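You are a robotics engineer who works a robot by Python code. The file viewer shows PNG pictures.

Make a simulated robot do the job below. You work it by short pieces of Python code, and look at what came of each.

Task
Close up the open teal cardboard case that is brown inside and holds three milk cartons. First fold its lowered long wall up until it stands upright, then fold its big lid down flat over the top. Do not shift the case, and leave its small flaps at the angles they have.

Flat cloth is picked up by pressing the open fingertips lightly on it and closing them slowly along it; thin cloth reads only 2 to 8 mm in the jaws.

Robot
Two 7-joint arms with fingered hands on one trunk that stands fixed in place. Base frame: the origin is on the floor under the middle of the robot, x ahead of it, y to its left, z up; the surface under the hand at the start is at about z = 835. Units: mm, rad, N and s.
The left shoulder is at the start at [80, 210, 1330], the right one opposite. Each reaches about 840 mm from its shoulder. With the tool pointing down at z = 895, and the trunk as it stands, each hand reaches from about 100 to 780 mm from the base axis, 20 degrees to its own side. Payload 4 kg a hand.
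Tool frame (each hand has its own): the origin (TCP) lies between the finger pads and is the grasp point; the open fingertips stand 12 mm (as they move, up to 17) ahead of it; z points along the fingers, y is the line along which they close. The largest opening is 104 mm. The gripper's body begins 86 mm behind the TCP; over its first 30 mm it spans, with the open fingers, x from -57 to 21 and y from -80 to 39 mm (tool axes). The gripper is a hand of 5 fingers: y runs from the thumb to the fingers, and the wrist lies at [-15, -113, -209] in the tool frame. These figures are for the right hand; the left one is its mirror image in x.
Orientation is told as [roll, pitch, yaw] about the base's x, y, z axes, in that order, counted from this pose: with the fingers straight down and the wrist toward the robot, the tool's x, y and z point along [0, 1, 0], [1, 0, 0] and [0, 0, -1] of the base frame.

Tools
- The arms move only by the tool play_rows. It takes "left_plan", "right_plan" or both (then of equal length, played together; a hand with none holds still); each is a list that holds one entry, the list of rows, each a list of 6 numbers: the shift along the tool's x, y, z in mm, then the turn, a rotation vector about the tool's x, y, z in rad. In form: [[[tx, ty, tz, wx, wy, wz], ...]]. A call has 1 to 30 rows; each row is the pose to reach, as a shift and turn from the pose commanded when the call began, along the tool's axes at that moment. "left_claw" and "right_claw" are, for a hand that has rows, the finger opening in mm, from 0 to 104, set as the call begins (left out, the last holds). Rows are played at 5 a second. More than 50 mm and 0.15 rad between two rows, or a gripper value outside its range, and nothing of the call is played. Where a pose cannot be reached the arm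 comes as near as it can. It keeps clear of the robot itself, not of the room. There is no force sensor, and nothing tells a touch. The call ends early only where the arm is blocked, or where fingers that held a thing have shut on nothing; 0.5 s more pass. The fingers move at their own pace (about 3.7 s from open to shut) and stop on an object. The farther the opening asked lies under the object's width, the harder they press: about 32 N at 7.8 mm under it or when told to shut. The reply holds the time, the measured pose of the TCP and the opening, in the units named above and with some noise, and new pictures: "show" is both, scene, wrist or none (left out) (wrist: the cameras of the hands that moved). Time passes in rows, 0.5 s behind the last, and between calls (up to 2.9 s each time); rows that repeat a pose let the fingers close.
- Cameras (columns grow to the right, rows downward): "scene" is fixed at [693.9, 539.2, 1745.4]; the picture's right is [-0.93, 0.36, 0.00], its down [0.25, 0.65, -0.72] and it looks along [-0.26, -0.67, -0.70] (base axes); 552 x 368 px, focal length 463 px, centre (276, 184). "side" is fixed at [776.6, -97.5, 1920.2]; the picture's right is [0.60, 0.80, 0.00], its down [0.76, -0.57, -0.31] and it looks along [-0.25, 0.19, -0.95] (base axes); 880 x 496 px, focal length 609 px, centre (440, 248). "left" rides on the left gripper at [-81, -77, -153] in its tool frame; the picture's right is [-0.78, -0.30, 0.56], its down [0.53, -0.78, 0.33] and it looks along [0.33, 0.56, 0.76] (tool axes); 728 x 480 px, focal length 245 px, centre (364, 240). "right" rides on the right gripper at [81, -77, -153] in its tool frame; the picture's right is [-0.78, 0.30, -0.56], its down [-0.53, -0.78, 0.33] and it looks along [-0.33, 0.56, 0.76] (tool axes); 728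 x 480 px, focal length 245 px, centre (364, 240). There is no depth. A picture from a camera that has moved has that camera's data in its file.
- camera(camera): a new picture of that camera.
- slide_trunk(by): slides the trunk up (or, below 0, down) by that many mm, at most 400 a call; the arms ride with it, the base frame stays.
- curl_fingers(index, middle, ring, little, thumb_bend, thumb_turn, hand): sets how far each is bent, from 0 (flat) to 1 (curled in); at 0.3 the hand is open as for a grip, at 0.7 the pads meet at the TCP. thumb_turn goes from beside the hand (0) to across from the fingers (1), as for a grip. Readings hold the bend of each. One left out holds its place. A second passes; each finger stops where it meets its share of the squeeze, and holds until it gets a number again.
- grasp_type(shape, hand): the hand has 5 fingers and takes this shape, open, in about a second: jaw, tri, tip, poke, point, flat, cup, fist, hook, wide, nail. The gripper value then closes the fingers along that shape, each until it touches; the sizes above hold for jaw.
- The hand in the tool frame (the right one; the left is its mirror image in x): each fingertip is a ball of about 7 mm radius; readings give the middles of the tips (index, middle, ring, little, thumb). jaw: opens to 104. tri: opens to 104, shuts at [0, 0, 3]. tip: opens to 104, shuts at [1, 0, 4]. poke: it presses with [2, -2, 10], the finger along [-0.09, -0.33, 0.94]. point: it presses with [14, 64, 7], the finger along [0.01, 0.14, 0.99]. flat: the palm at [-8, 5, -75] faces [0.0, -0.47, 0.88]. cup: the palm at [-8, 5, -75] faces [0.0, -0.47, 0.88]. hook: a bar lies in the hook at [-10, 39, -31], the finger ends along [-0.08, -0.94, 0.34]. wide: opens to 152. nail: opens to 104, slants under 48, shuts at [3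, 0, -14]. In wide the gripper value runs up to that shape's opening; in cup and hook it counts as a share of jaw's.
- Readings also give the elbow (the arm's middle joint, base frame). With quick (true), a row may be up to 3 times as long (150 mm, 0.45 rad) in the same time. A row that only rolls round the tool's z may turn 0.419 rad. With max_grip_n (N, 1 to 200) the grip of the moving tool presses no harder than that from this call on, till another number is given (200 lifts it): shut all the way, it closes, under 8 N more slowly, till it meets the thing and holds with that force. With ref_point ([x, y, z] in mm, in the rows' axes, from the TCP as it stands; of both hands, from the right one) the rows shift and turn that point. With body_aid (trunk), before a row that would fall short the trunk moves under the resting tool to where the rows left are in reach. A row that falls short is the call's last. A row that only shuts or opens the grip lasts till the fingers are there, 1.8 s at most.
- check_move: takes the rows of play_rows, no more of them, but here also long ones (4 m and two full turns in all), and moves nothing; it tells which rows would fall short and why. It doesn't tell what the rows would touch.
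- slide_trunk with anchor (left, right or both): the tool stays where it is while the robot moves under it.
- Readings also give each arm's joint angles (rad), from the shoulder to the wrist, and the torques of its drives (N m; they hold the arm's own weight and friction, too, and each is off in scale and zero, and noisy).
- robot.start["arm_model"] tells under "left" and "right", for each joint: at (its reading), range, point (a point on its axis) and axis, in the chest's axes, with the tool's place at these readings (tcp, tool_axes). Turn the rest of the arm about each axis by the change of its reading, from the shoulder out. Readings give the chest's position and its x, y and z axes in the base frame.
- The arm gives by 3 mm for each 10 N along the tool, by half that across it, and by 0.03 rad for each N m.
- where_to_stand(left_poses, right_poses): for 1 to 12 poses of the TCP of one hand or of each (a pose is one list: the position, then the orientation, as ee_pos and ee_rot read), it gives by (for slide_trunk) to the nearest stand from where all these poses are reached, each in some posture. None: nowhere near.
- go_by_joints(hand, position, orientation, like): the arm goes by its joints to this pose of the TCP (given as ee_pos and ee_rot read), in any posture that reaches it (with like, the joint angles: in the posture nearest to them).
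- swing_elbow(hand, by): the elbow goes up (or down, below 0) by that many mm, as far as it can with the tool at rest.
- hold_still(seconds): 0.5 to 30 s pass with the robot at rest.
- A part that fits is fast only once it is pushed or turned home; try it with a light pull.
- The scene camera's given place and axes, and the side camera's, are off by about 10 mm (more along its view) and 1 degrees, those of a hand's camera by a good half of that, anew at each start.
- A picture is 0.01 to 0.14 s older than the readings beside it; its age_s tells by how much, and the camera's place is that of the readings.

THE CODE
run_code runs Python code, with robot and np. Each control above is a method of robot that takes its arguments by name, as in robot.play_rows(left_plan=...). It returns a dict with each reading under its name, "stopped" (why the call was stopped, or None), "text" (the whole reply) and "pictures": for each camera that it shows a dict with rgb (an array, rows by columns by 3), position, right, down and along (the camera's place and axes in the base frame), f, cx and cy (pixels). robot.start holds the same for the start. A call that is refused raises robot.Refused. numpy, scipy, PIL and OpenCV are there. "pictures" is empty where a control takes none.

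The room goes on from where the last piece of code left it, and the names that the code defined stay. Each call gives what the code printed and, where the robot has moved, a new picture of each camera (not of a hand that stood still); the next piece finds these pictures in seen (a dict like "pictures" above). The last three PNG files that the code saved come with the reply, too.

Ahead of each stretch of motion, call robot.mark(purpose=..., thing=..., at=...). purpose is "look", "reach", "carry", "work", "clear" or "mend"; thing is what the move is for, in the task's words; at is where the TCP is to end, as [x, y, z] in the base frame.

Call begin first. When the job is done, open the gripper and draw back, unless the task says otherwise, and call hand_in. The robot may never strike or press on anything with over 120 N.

Request:
begin()

```text
The code runs in /workdir/runs/start0.
time_s: 0.0
left_ee_pos: [474.4, 203.8, 1320.6]
left_ee_rot: [0.001, 0.001, -0.001]
left_width: 103.5
left_shape: jaw
left_bend: [0.3, 0.3, 0.3, 0.3, 0.3, 0.97]
left_fingertips: [[-5.9, 58.4, 2.6], [11.1, 58.5, 4.3], [28.0, 60.3, -0.3], [43.5, 57.7, -19.2], [-0.1, -58.8, 2.2]]
left_joint angles: [0.721, 1.567, -0.721, 1.799, 1.152, -2.016, 0.773]
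left_joint torques: [-1.11, 11.54, 3.84, -1.27, -0.54, 0.78, -0.03]
left_elbow: [296.6, 418.3, 1314.9]
right_ee_pos: [563.8, -210.3, 1358.4]
right_ee_rot: [0.001, 0.003, 0.0]
right_width: 103.6
right_shape: jaw
right_bend: [0.3, 0.3, 0.3, 0.3, 0.3, 0.97]
right_fingertips: [[5.9, 58.2, 3.3], [-10.6, 59.1, 3.1], [-28.2, 60.2, -0.1], [-42.9, 56.8, -19.2], [-0.1, -58.8, 2.0]]
right_joint angles: [0.452, 1.574, -0.55, 1.379, 0.792, -2.018, 0.435]
right_joint torques: [-0.26, 12.88, 2.25, 0.49, -0.44, 0.56, 0.05]
right_elbow: [343.3, -350.6, 1314.4]
trunk travel left (down, up): [-705.0, 135.0]
chest position: [4.2, 0.3, 1329.5]
chest axes: [[1.0, -0.0002, -0.003], [0.0002, 1.0, -0.0001], [0.003, 0.0001, 1.0]]
at 0 s; pictures: scene, right, left, side
```

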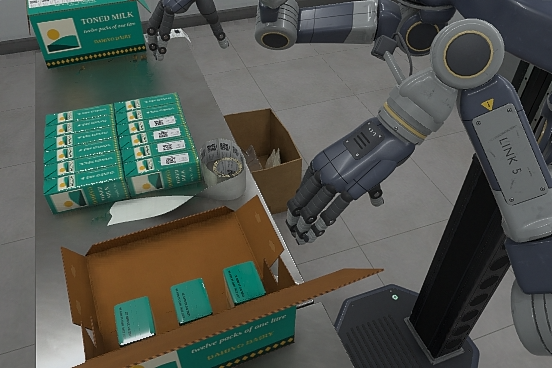

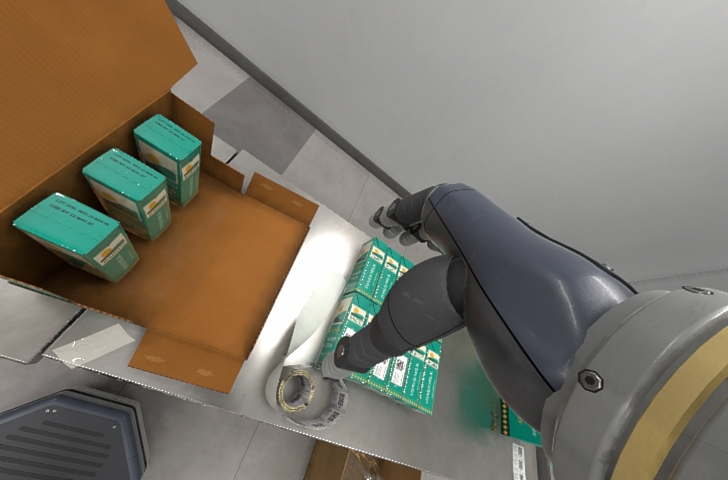

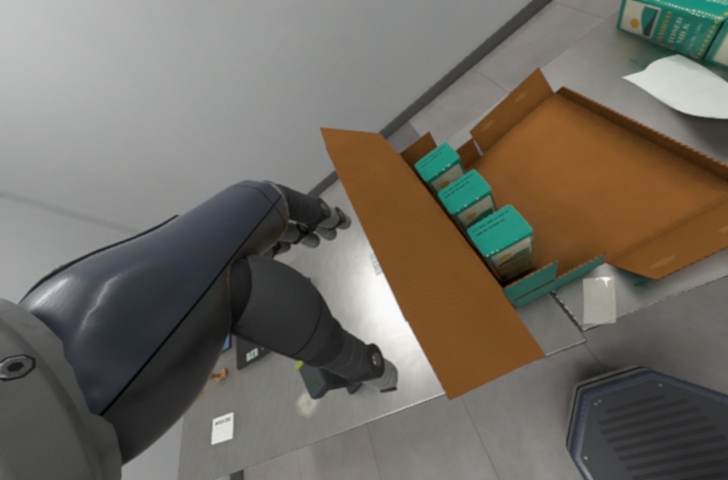

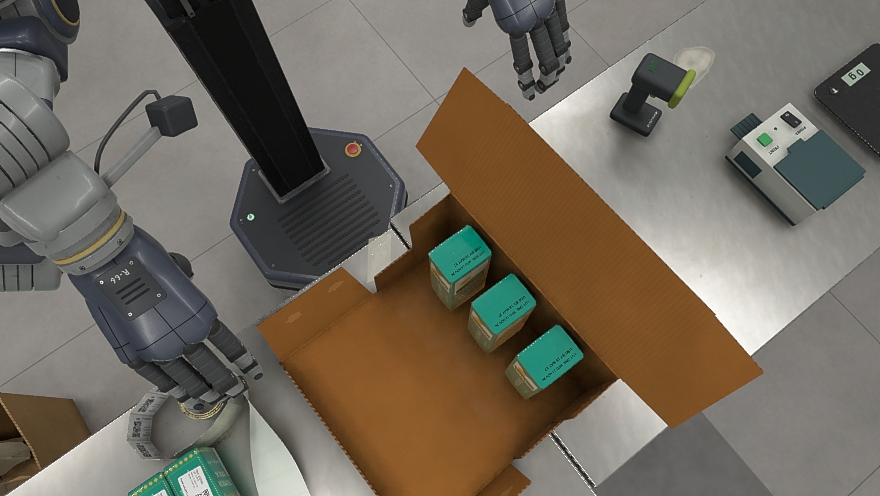

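```python
from PIL import Image
import json
S=robot.start
print(S.keys())
for k,p in S['pictures'].items():
    print(k,{a:(np.round(b,4).tolist() if a!='rgb' else b.shape) for a,b in p.items()})
    Image.fromarray(p['rgb']).save(f'{k}0.png')
print(json.dumps(S['arm_model']))
def crop(p,box,s,name):
    im=Image.fromarray(p['rgb'] if isinstance(p,dict) else p).crop(box)
    im=im.resize((im.width*s,im.height*s),Image.BICUBIC); im.save(name)
P0=S['pictures']
crop(P0['scene'],(40,180,400,368),4,'a.png')
crop(P0['side'],(240,50,780,496),3,'b.png')
crop(P0['right'],(0,0,380,420),3,'c.png')
```

```text
dict_keys(['stopped', 'text', 'time_s', 'left_ee_pos', 'left_ee_rot', 'left_width', 'left_shape', 'left_bend', 'left_fingertips', 'left_joint angles', 'left_joint torques', 'left_elbow', 'right_ee_pos', 'right_ee_rot', 'right_width', 'right_shape', 'right_bend', 'right_fingertips', 'right_joint angles', 'right_joint torques', 'right_elbow', 'trunk travel left (down, up)', 'chest position', 'chest axes', 'pictures', 'arm_model'])
scene {'position': [693.9, 539.2, 1745.4], 'right': [-0.9337, 0.3579, 0.0], 'down': [0.2493, 0.6504, -0.7175], 'along': [-0.2568, -0.67, -0.6965], 'f': 462.9, 'cx': 276.0, 'cy': 184.0, 'age_s': 0.024, 'rgb': (368, 552, 3)}
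right {'position': [488.2, -129.3, 1510.0], 'right': [0.2965, -0.7761, 0.5565], 'down': [-0.7773, -0.5347, -0.3316], 'along': [0.555, -0.3343, -0.7618], 'f': 245.3, 'cx': 364.0, 'cy': 240.0, 'age_s': 0.016, 'rgb': (480, 728, 3)}
left {'position': [398.6, 121.7, 1471.4], 'right': [-0.2968, -0.7758, -0.5568], 'down': [-0.7774, 0.5349, -0.331], 'along': [0.5546, 0.3346, -0.7619], 'f': 245.3, 'cx': 364.0, 'cy': 240.0, 'age_s': 0.025, 'rgb': (480, 728, 3)}
side {'position': [776.6, -97.5, 1920.2], 'right': [0.6035, 0.7974, 0.0], 'down': [0.7588, -0.5743, -0.3073], 'along': [-0.2451, 0.1855, -0.9516], 'f': 609.2, 'cx': 440.0, 'cy': 248.0, 'age_s': 0.027, 'rgb': (496, 880, 3)}
{"left": {"at": [0.72152, 1.56731, -0.721, 1.80013, 1.15174, -2.01568, 0.77405], "range": [[-1.8675, 1.8675], [-1.15192, 2.16421], [-2.56563, 2.56563], [0.03491, 2.56563], [-2.86234, 2.86234], [-2.00713, 2.00713], [-3.00197, 3.00197]], "point": [[75.8, 209.8, 70.4], [76.0, 209.8, 0.4], [143.5, 269.3, 0.3], [292.5, 417.9, -15.0], [300.2, 346.6, 51.9], [352.0, 217.9, 201.5], [394.4, 217.9, 145.7]], "axis": [[-0.003, -0.0001, 1.0], [0.6605, -0.7508, 0.0019], [-0.7508, -0.6605, 0.0011], [0.4964, -0.5654, -0.6587], [-0.2537, 0.6312, -0.7329], [-0.5564, -0.7151, -0.4232], [-0.605, -0.0005, 0.7962]], "slides": [false, false, false, false, false, false, false], "tcp": [466.3, 203.0, -7.3], "tool_axes": [[-0.0002, 1.0, 0.0004], [1.0, 0.0002, 0.004], [0.004, 0.0004, -1.0]]}, "right": {"at": [0.45134, 1.57411, -0.54908, 1.37951, 0.79151, -2.01708, 0.43406], "range": [[-1.8675, 1.8675], [-1.15192, 2.16421], [-2.56563, 2.56563], [0.03491, 2.56563], [-2.86234, 2.86234], [-2.00713, 2.00713], [-3.00197, 3.00197]], "point": [[75.8, -210.2, 70.3], [76.0, -210.2, 0.3], [157.0, -249.4, 0.8], [341.5, -350.5, -15.0], [362.0, -303.7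, 68.7], [441.5, -226.3, 239.9], [483.9, -226.3, 184.3]], "axis": [[0.003, 0.0001, -1.0], [-0.4362, -0.8998, -0.0014], [0.8998, -0.4362, 0.006], [-0.3753, -0.7669, 0.5206], [0.3895, 0.3792, 0.8393], [0.3347, -0.9073, 0.2546], [0.6059, 0.0003, -0.7955]], "slides": [false, false, false, false, false, false, false], "tcp": [556.0, -211.3, 31.3], "tool_axes": [[-0.0001, 1.0, 0.0002], [1.0, 0.0001, 0.0051], [0.0051, 0.0002, -1.0]]}}
at 0 s; pictures: a.png, b.png, c.png
```

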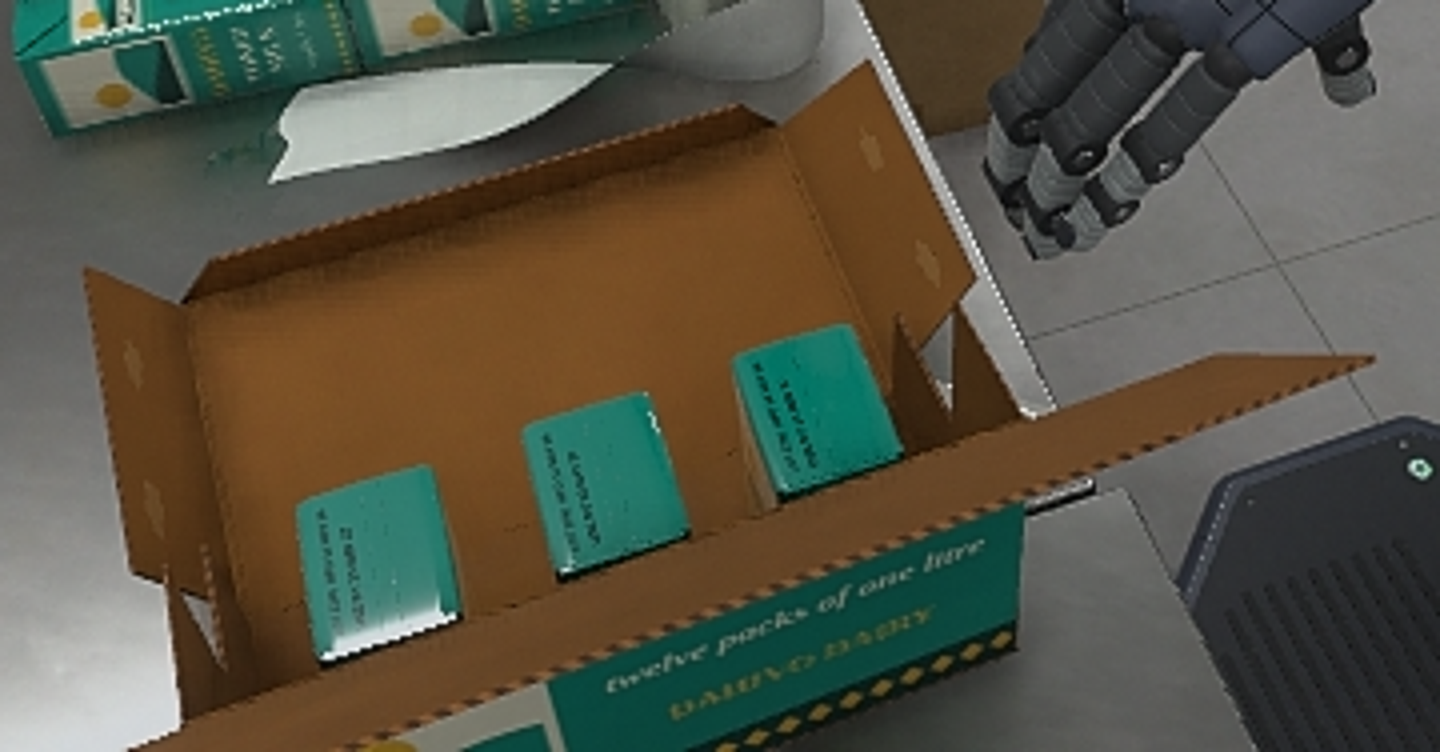

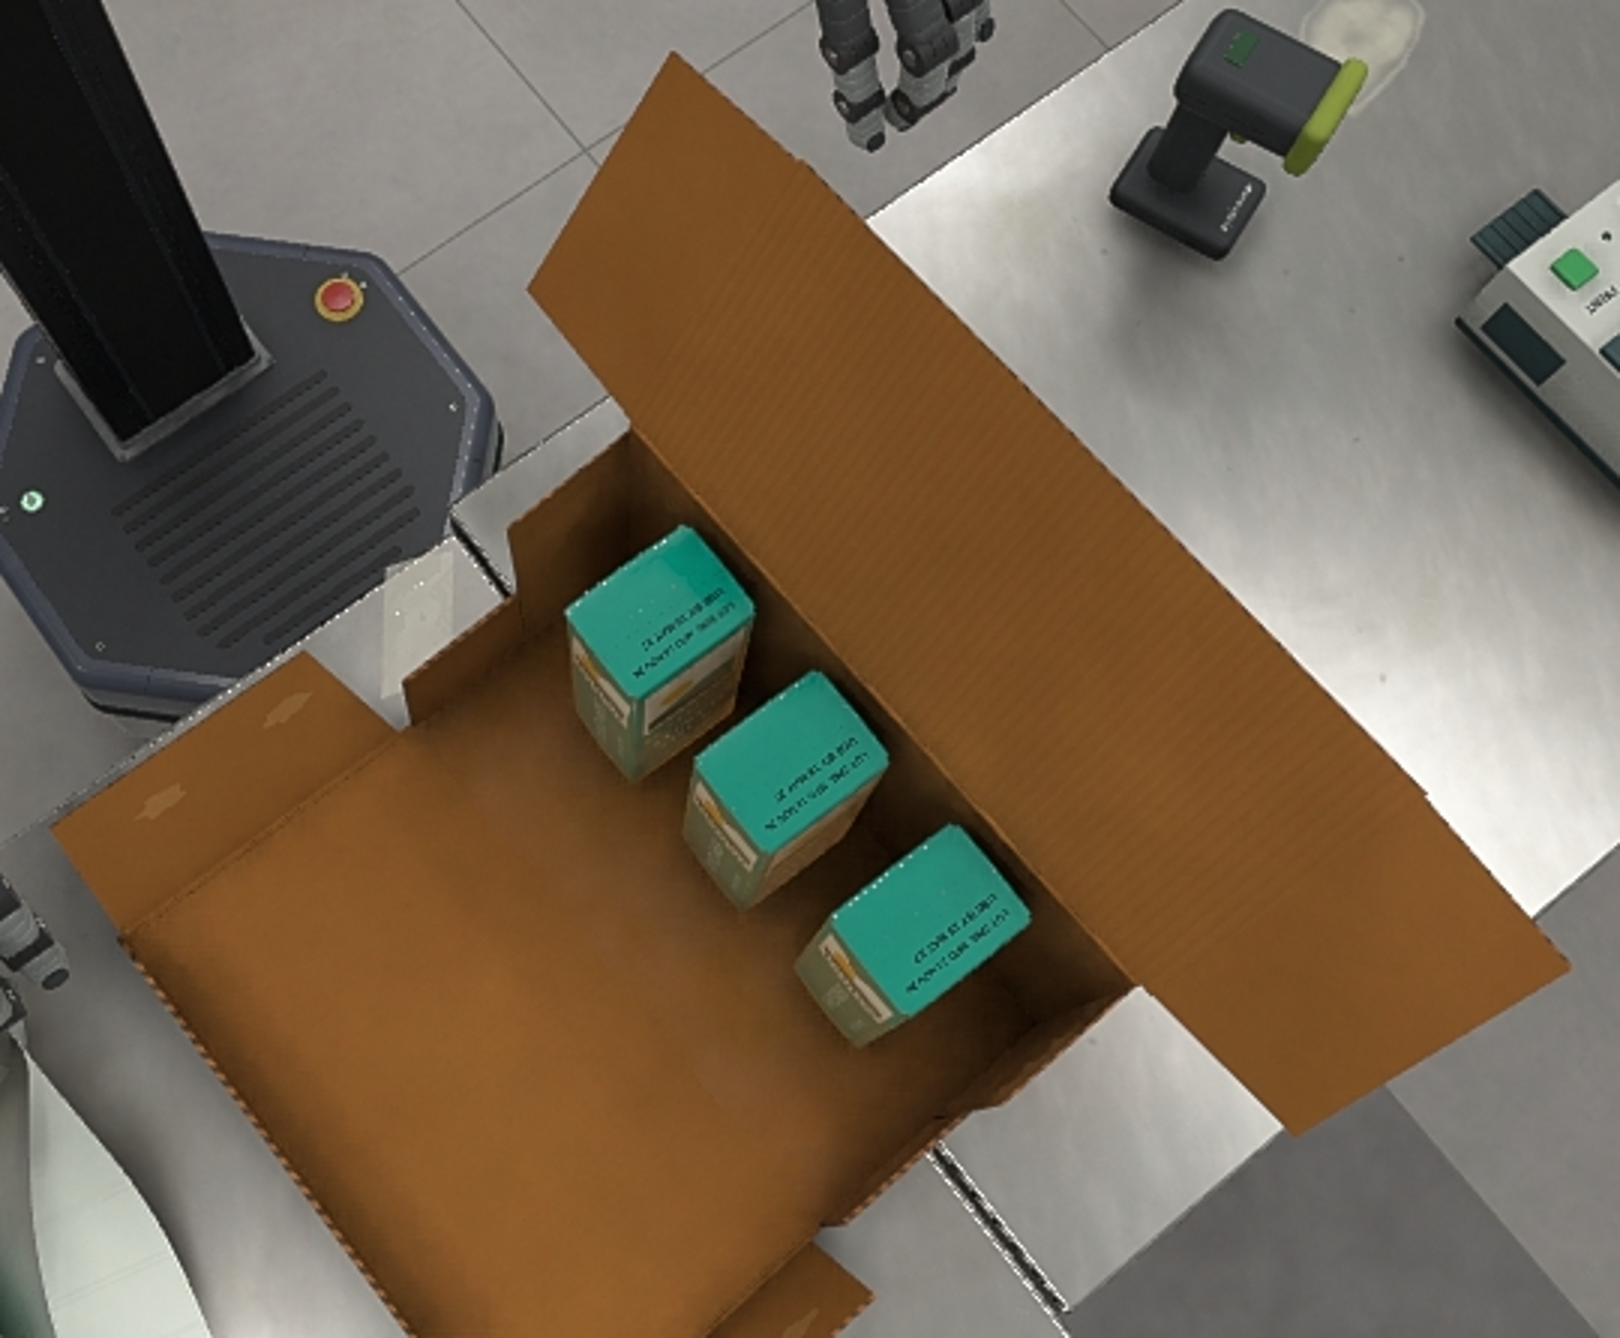

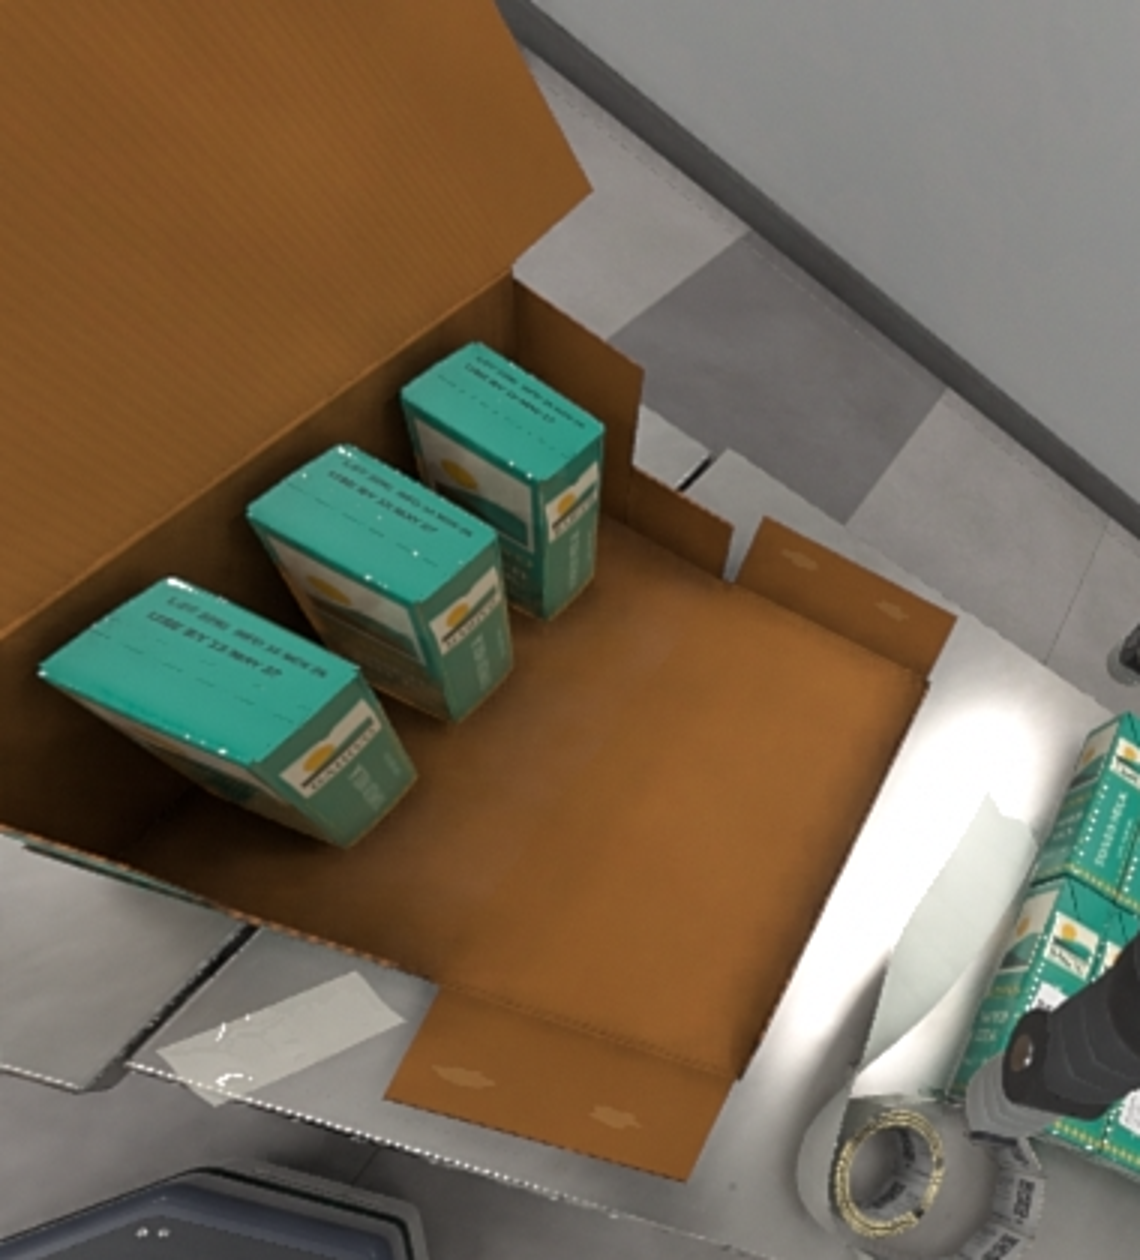

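```python
crop(P0['left'],(300,40,728,420),4,'a.png')
crop(P0['right'],(110,140,370,430),5,'b.png')
crop(P0['scene'],(20,0,330,260),4,'c.png')
```

```text
at 0 s; pictures: a.png, b.png, c.png
```

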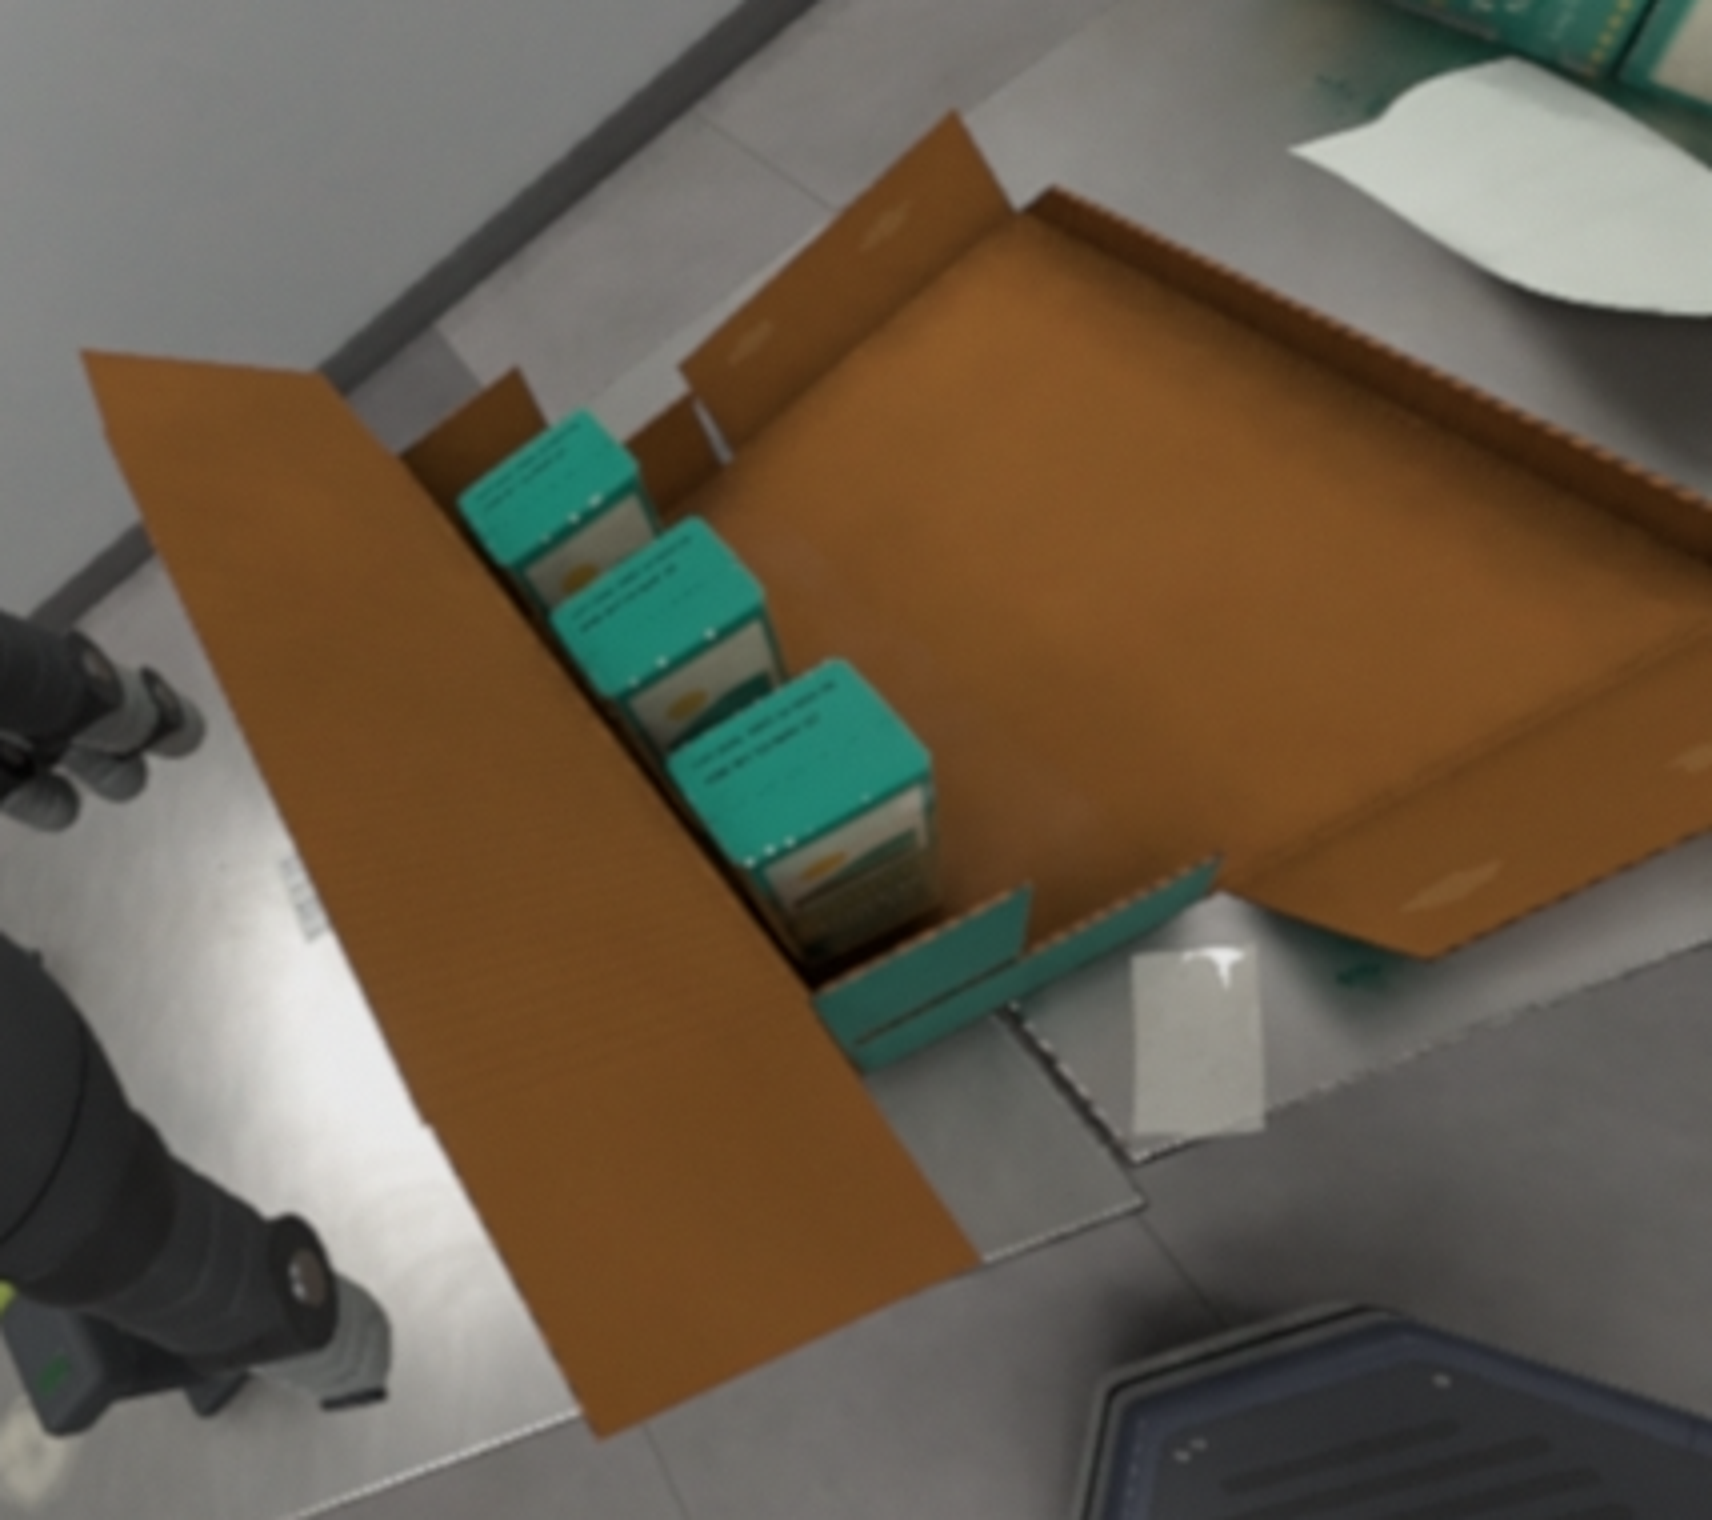

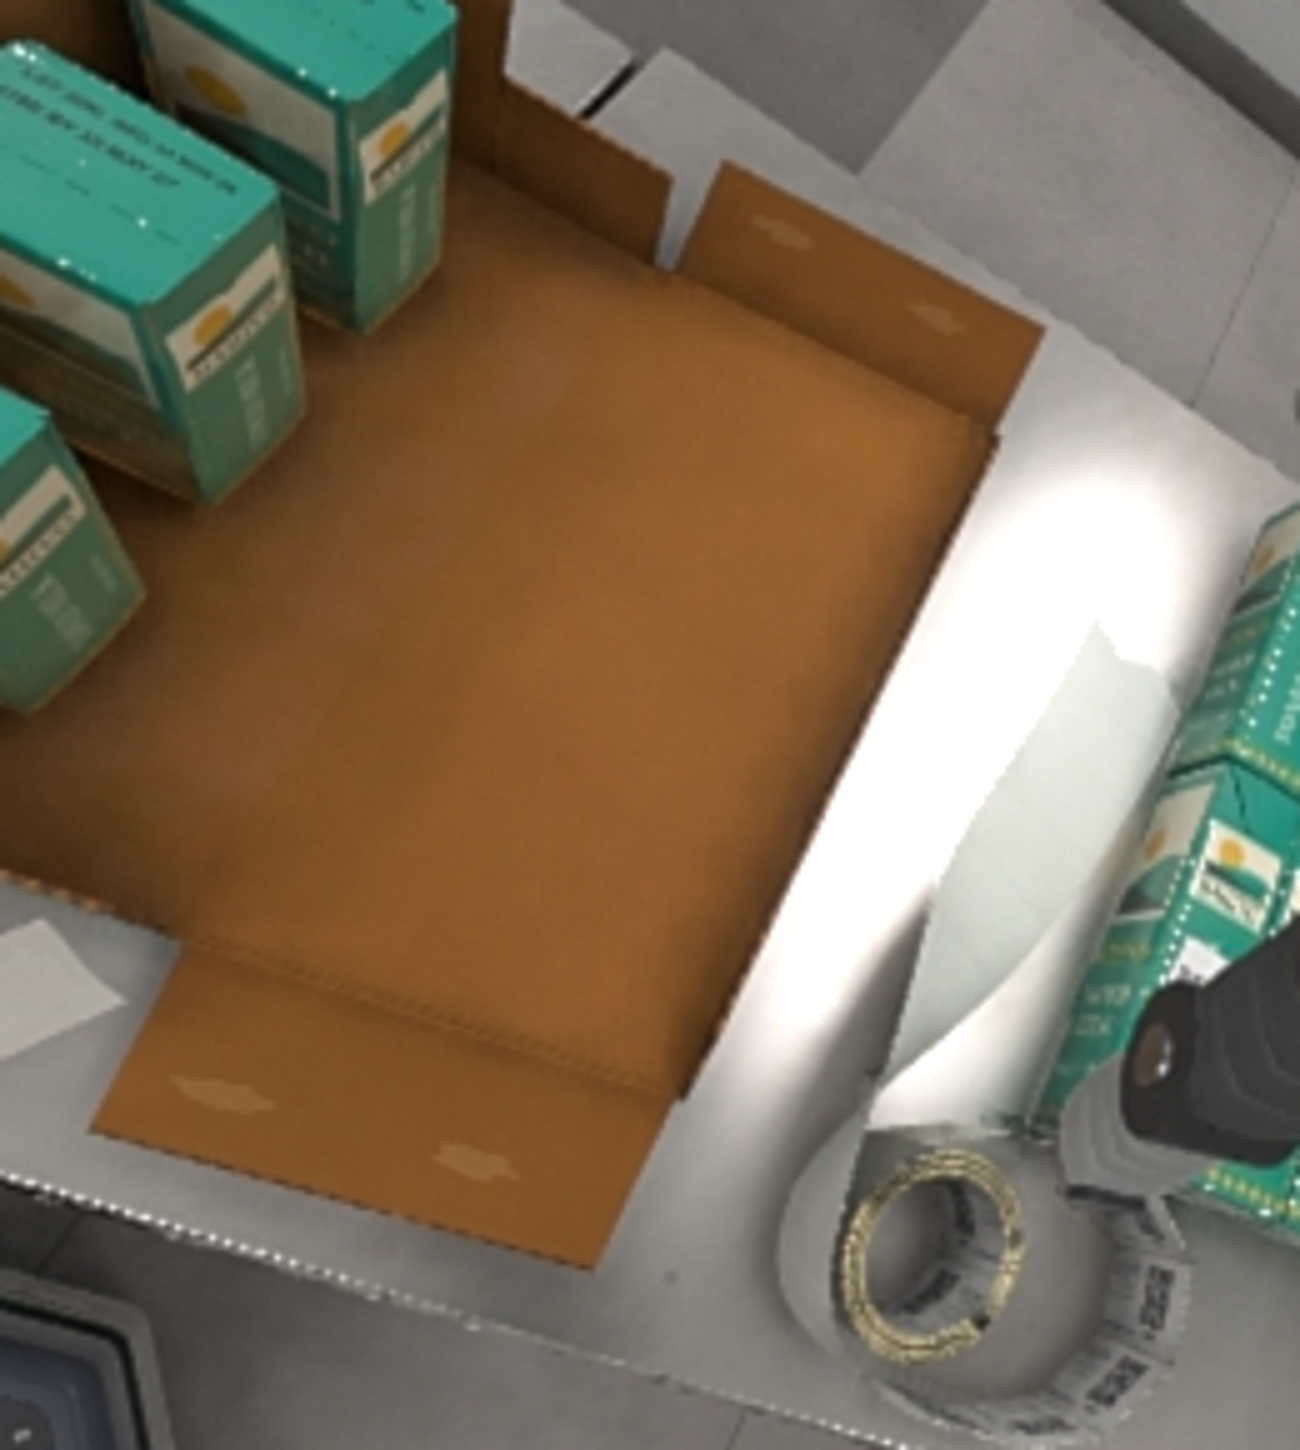

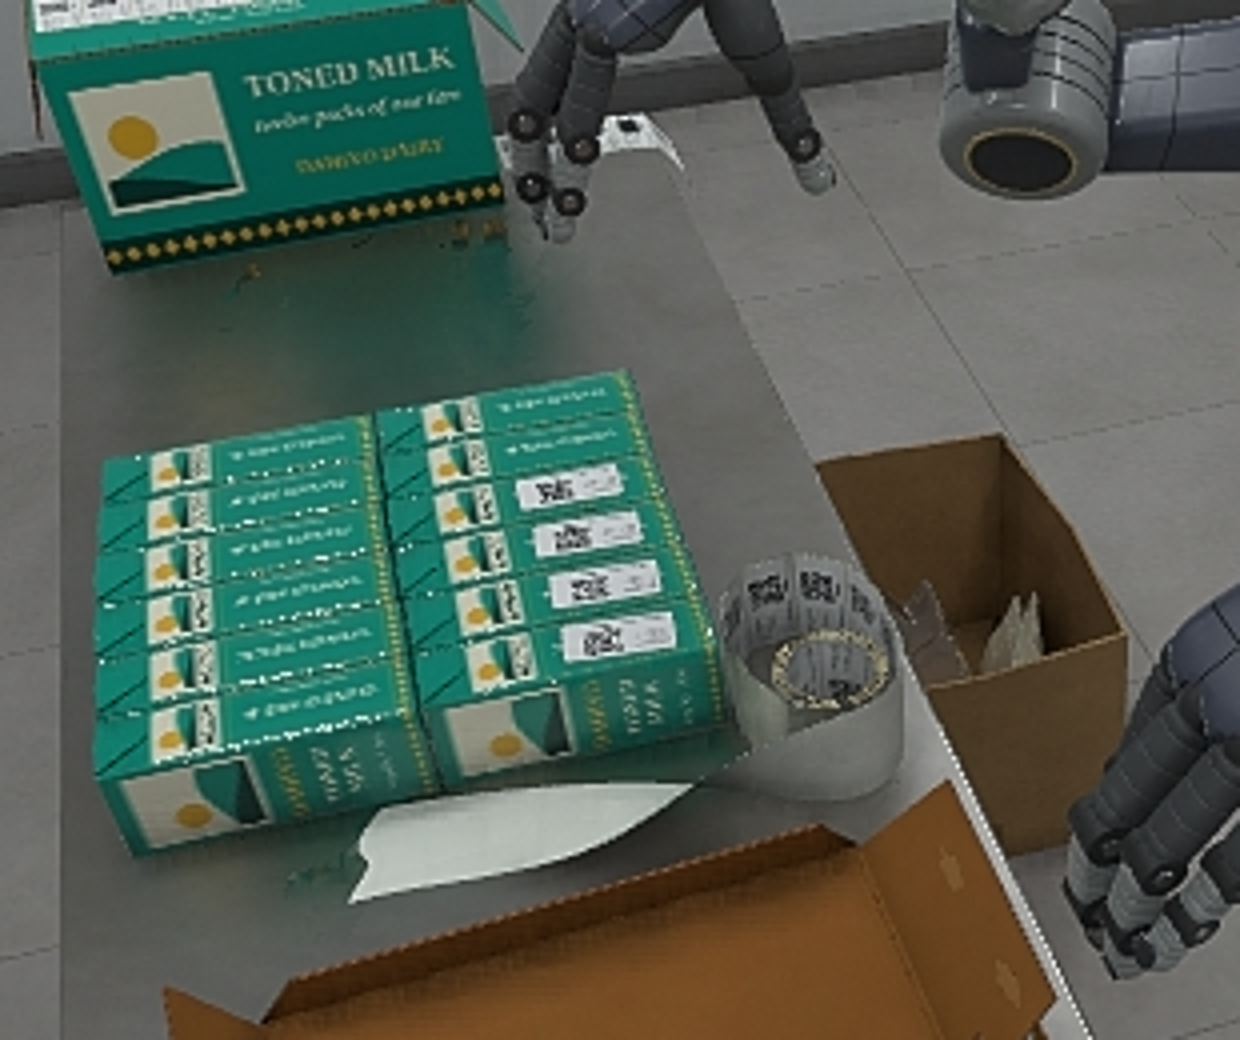

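```python
from scipy.optimize import least_squares
from scipy.spatial.transform import Rotation as Rot
sc=lambda u,v:('scene',40+u/4,180+v/4)
sc2=lambda u,v:('scene',20+u/4,v/4)
sd=lambda u,v:('side',240+u/3,50+v/3)
rt=lambda u,v:('right',u/3,v/3)
rt2=lambda u,v:('right',110+u/5,140+v/5)
lf=lambda u,v:('left',300+u/4,40+v/4)
obs={
'wfar_flap_top':[sc(85,268),lf(955,110),rt(957,617)],
'wfar_flap_hinge':[sc(130,572),lf(680,368),rt(765,516),sd(873,1298)],
'wfar_top':[sc(185,303),lf(1018,212),rt(925,678)],
'lip_far':[sc(213,259),lf(1052,186),rt(930,682)],
'lip_near':[sc(740,104),rt2(722,1028)],
'wnear_top':[sc(780,127),rt(736,1077),sd(122,938)],
'wnear_flap_top':[sc(868,60),rt(686,1181),sd(51,826)],
'wnear_flap_hinge':[sc(976,280),rt(385,1098),sd(304,652),lf(1432,960)],
'whinge_near':[rt(438,985),sd(408,728),lf(1222,890)],
'whinge_far':[rt(730,583),sd(820,1235),lf(730,463)],
'lid_near_top':[sc(1376,358),sd(673,51),lf(600,1440)],
'lid_near_h':[sc(1215,353),sd(528,289),lf(983,1260)],
'lid_far_top':[sd(1571,966),lf(82,350)],
'lid_far_h':[sd(1297,1136),lf(322,374),rt(593,189)],
'lhinge_far':[sd(1140,987),rt(513,270),lf(402,457)],
'lhinge_near':[sd(631,428),lf(812,993)],
'ltop_near':[sd(803,160),lf(428,1127)],
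'ltop_far':[sd(1427,795),lf(105,432)],
'backflap_near':[sd(510,526),lf(1030,884),sc(897,314)],
'backflap_far':[rt(642,368),lf(518,367),sd(1000,1105)],
'botflap_near':[sd(405,682),lf(1220,855)],
'botflap_far':[rt(732,526),lf(695,396)],
'paper_tip':[sc(270,183),lf(1290,150),rt(990,793)],
'c1a':[sd(567,610),lf(932,765),sc(848,323),rt(257,765)],
'c1b':[sd(638,698),lf(838,657),sc(732,356),rt(357,668)],
'c3a':[sd(832,915),lf(638,468),sc(430,464),rt(542,480)],
'c3b':[sd(908,1016),lf(585,408),sc(297,500),rt(604,428)],
'tablecorner1':[lf(1135,1162),rt(125,1065),sd(452,537)],
'tablecorner2':[lf(1145,1203),rt(80,1090),sd(450,510)],
}
def ray(p,u,v):
    d=np.array(p['along'])+np.array(p['right'])*(u-p['cx'])/p['f']+np.array(p['down'])*(v-p['cy'])/p['f']
    return np.array(p['position'],float),d/np.linalg.norm(d)
def proj(p,X):
    d=np.array(X)-np.array(p['position']); z=d@np.array(p['along'])
    return np.stack([p['cx']+p['f']*(d@np.array(p['right']))/z,p['cy']+p['f']*(d@np.array(p['down']))/z],-1)
def tri(cams,o):
    A=np.zeros((3,3));b=np.zeros(3)
    for c,u,v in o:
        P,d=ray(cams[c],u,v);M=np.eye(3)-np.outer(d,d);A+=M;b+=M@P
    return np.linalg.solve(A,b)
def onz(p,u,v,z):
    P,d=ray(p,u,v);return P+d*(z-P[2])/d[2]
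names=['scene','side','left','right']
def adj(p,x):
    R=Rot.from_rotvec(x[3:]).as_matrix();q=dict(p)
    q['position']=np.array(p['position'])+x[:3]
    for k in('right','down','along'):q[k]=R@np.array(p[k])
    return q
keys=list(obs)
X0=np.array([tri(P0,obs[k]) for k in keys])
def res(x):
    cams={n:adj(P0[n],x[6*i:6*i+6]) for i,n in enumerate(names)}
    X=x[24:].reshape(-1,3);r=[]
    for k,Xk in zip(keys,X):
        for c,u,v in obs[k]: r+=list((proj(cams[c],Xk)-[u,v])/0.7)
    for i,n in enumerate(names):
        s=1 if i<2 else .55
        r+=list(x[6*i:6*i+3]/(7*s))+list(x[6*i+3:6*i+6]/(0.011*s))
    return np.array(r)
sol=least_squares(res,np.r_[np.zeros(24),X0.ravel()],loss='soft_l1',x_scale='jac')
print(np.round(sol.x[:24].reshape(4,6),4))
C0={n:adj(P0[n],sol.x[6*i:6*i+6]) for i,n in enumerate(names)}
PT=dict(zip(keys,sol.x[24:].reshape(-1,3)))
for k,x0 in zip(keys,X0): print(k,np.round(PT[k],1),np.round(x0),[round(float(np.linalg.norm(proj(C0[c],PT[k])-[u,v])),1) for c,u,v in obs[k]])
```

```text
[[-7.04310e+00  7.32640e+00  1.08206e+01 -3.80000e-03  1.02000e-02
   1.48000e-02]
 [-3.33760e+00 -5.53440e+00 -4.91330e+00 -5.80000e-03  5.20000e-03
   7.50000e-03]
 [ 3.40990e+00 -1.23020e+00 -4.04510e+00  7.00000e-04 -6.10000e-03
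  -9.00000e-04]
 [-1.39500e-01  9.84800e-01  2.73090e+00  5.00000e-04  4.00000e-03
  -7.70000e-03]]
wfar_flap_top [ 903.1 -212.   951.4] [ 904. -212.  949.] [0.2, 0.3, 0.3]
wfar_flap_hinge [895.  -30.2 924.2] [900. -27. 921.] [0.2, 0.1, 0.3, 0.4]
wfar_top [ 865.8 -222.5  889.7] [ 868. -223.  885.] [0.2, 0.1, 0.2]
lip_far [ 843.2 -223.6  920. ] [ 846. -224.  916.] [0.2, 0.4, 0.9]
lip_near [ 529.1 -239.6  921.4] [ 532. -243.  904.] [1.1, 0.5]
wnear_top [ 502.5 -244.5  884.9] [ 507. -239.  877.] [0.6, 0.7, 0.5]
wnear_flap_top [ 441.6 -237.3  933.3] [ 446. -232.  924.] [0.6, 0.1, 0.3]
wnear_flap_hinge [432.7 -71.3 906.5] [435. -68. 896.] [0.3, 0.2, 0.1, 0.1]
whinge_near [491.8 -50.3 862.9] [493. -46. 852.] [0.4, 2.3, 0.3]
whinge_far [860.9 -29.4 854. ] [869. -26. 840.] [0.9, 0.7, 0.2]
lid_near_top [ 390.3  218.2 1188.7] [ 394.  226. 1184.] [0.1, 0.5, 0.3]
lid_near_h [ 395.7  123.7 1071.1] [ 400.  131. 1066.] [0.2, 0.2, 0.2]
lid_far_top [ 930.5  244.1 1191.1] [ 943.  254. 1185.] [0.0, 0.0]
lid_far_h [ 936.7  151.3 1070.5] [ 948.  160. 1060.] [0.1, 0.2, 0.2]
lhinge_far [ 847.7  141.6 1060.8] [ 856.  149. 1049.] [0.2, 0.4, 1.8]
lhinge_near [ 487.1  121.  1064.2] [ 488.  130. 1054.] [0.3, 0.2]
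ltop_near [ 472.8  227.5 1193.1] [ 474.  243. 1177.] [0.1, 0.1]
ltop_far [ 848.1  245.8 1194.7] [ 859.  256. 1188.] [0.2, 0.4]
backflap_near [ 491.7   41.7 1045.5] [ 503.   47. 1045.] [3.5, 0.5, 13.7]
backflap_far [ 850.1   60.1 1053.3] [ 858.   66. 1044.] [0.9, 0.5, 1.5]
botflap_near [492.2 -37.3 940.5] [493. -31. 938.] [0.1, 0.0]
botflap_far [854.2 -19.6 942.6] [854. -19. 940.] [0.7, 0.6]
paper_tip [ 817.4 -338.   851.9] [ 820. -343.  842.] [0.4, 1.1, 1.7]
c1a [ 543.    39.5 1052.7] [ 546.   44. 1045.] [0.7, 0.7, 0.6, 0.9]
c1b [ 598.9   40.3 1055.4] [ 603.   44. 1048.] [0.7, 0.2, 0.2, 0.4]
c3a [ 738.    50.  1055.6] [ 743.   54. 1051.] [0.4, 0.7, 0.4, 0.5]
c3b [ 794.    49.4 1054.3] [ 799.   53. 1050.] [0.4, 0.1, 0.4, 0.6]
tablecorner1 [406.5  47.6 848.4] [405.  53. 830.] [0.2, 0.4, 1.2]
tablecorner2 [391.   55.1 847.4] [389.  61. 829.] [0.1, 0.1, 0.1]
at 0 s; pictures: none, as the robot has not moved
```

```python
from PIL import ImageDraw
R0=np.array([[0,1,0],[1,0,0],[0,0,-1.]]).T
def Rof(rpy): return Rot.from_euler('xyz',rpy).as_matrix()@R0
def rpyof(R): return Rot.from_matrix(R@R0.T).as_euler('xyz')
def pose(r,h): return np.array(r[h+'_ee_pos']),Rof(r[h+'_ee_rot'])
def tips(r,h):
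    p,R=pose(r,h);return p+np.array(r[h+'_fingertips'])@R.T
def cropm(p,box,s,pts=[],lines=[]):
    im=Image.fromarray(p['rgb']).crop(box);im=im.resize((im.width*s,im.height*s),Image.BICUBIC)
    d=ImageDraw.Draw(im)
    f=lambda X:tuple((proj(p,X)-np.array(box[:2]))*s)
    for i,X in enumerate(pts):
        u,v=f(X);d.ellipse([u-3,v-3,u+3,v+3],outline='red');d.text((u+5,v),str(i),fill='yellow')
    for L in lines: d.line([f(X) for X in L],fill='cyan',width=1)
    return im
TL=tips(S,'left');TR=tips(S,'right')
ims=[cropm(C0['scene'],(275,165,395,255),6,TL),cropm(C0['scene'],(130,0,250,90),6,TR),cropm(C0['side'],(455,10,575,110),6,TL),cropm(C0['side'],(160,330,280,430),6,TR)]
W=Image.new('RGB',(1440,1200))
for i,im in enumerate(ims):W.paste(im,((i%2)*720,(i//2)*600))
W.save('a.png')
ims=[cropm(C0['left'],(250,170,430,410),4,TL),cropm(C0['right'],(300,170,480,410),4,TR)]
W=Image.new('RGB',(1440,960))
for i,im in enumerate(ims):W.paste(im,((i%2)*720,0))
W.save('b.png')
```

```text
at 0 s; pictures: a.png, b.png
```

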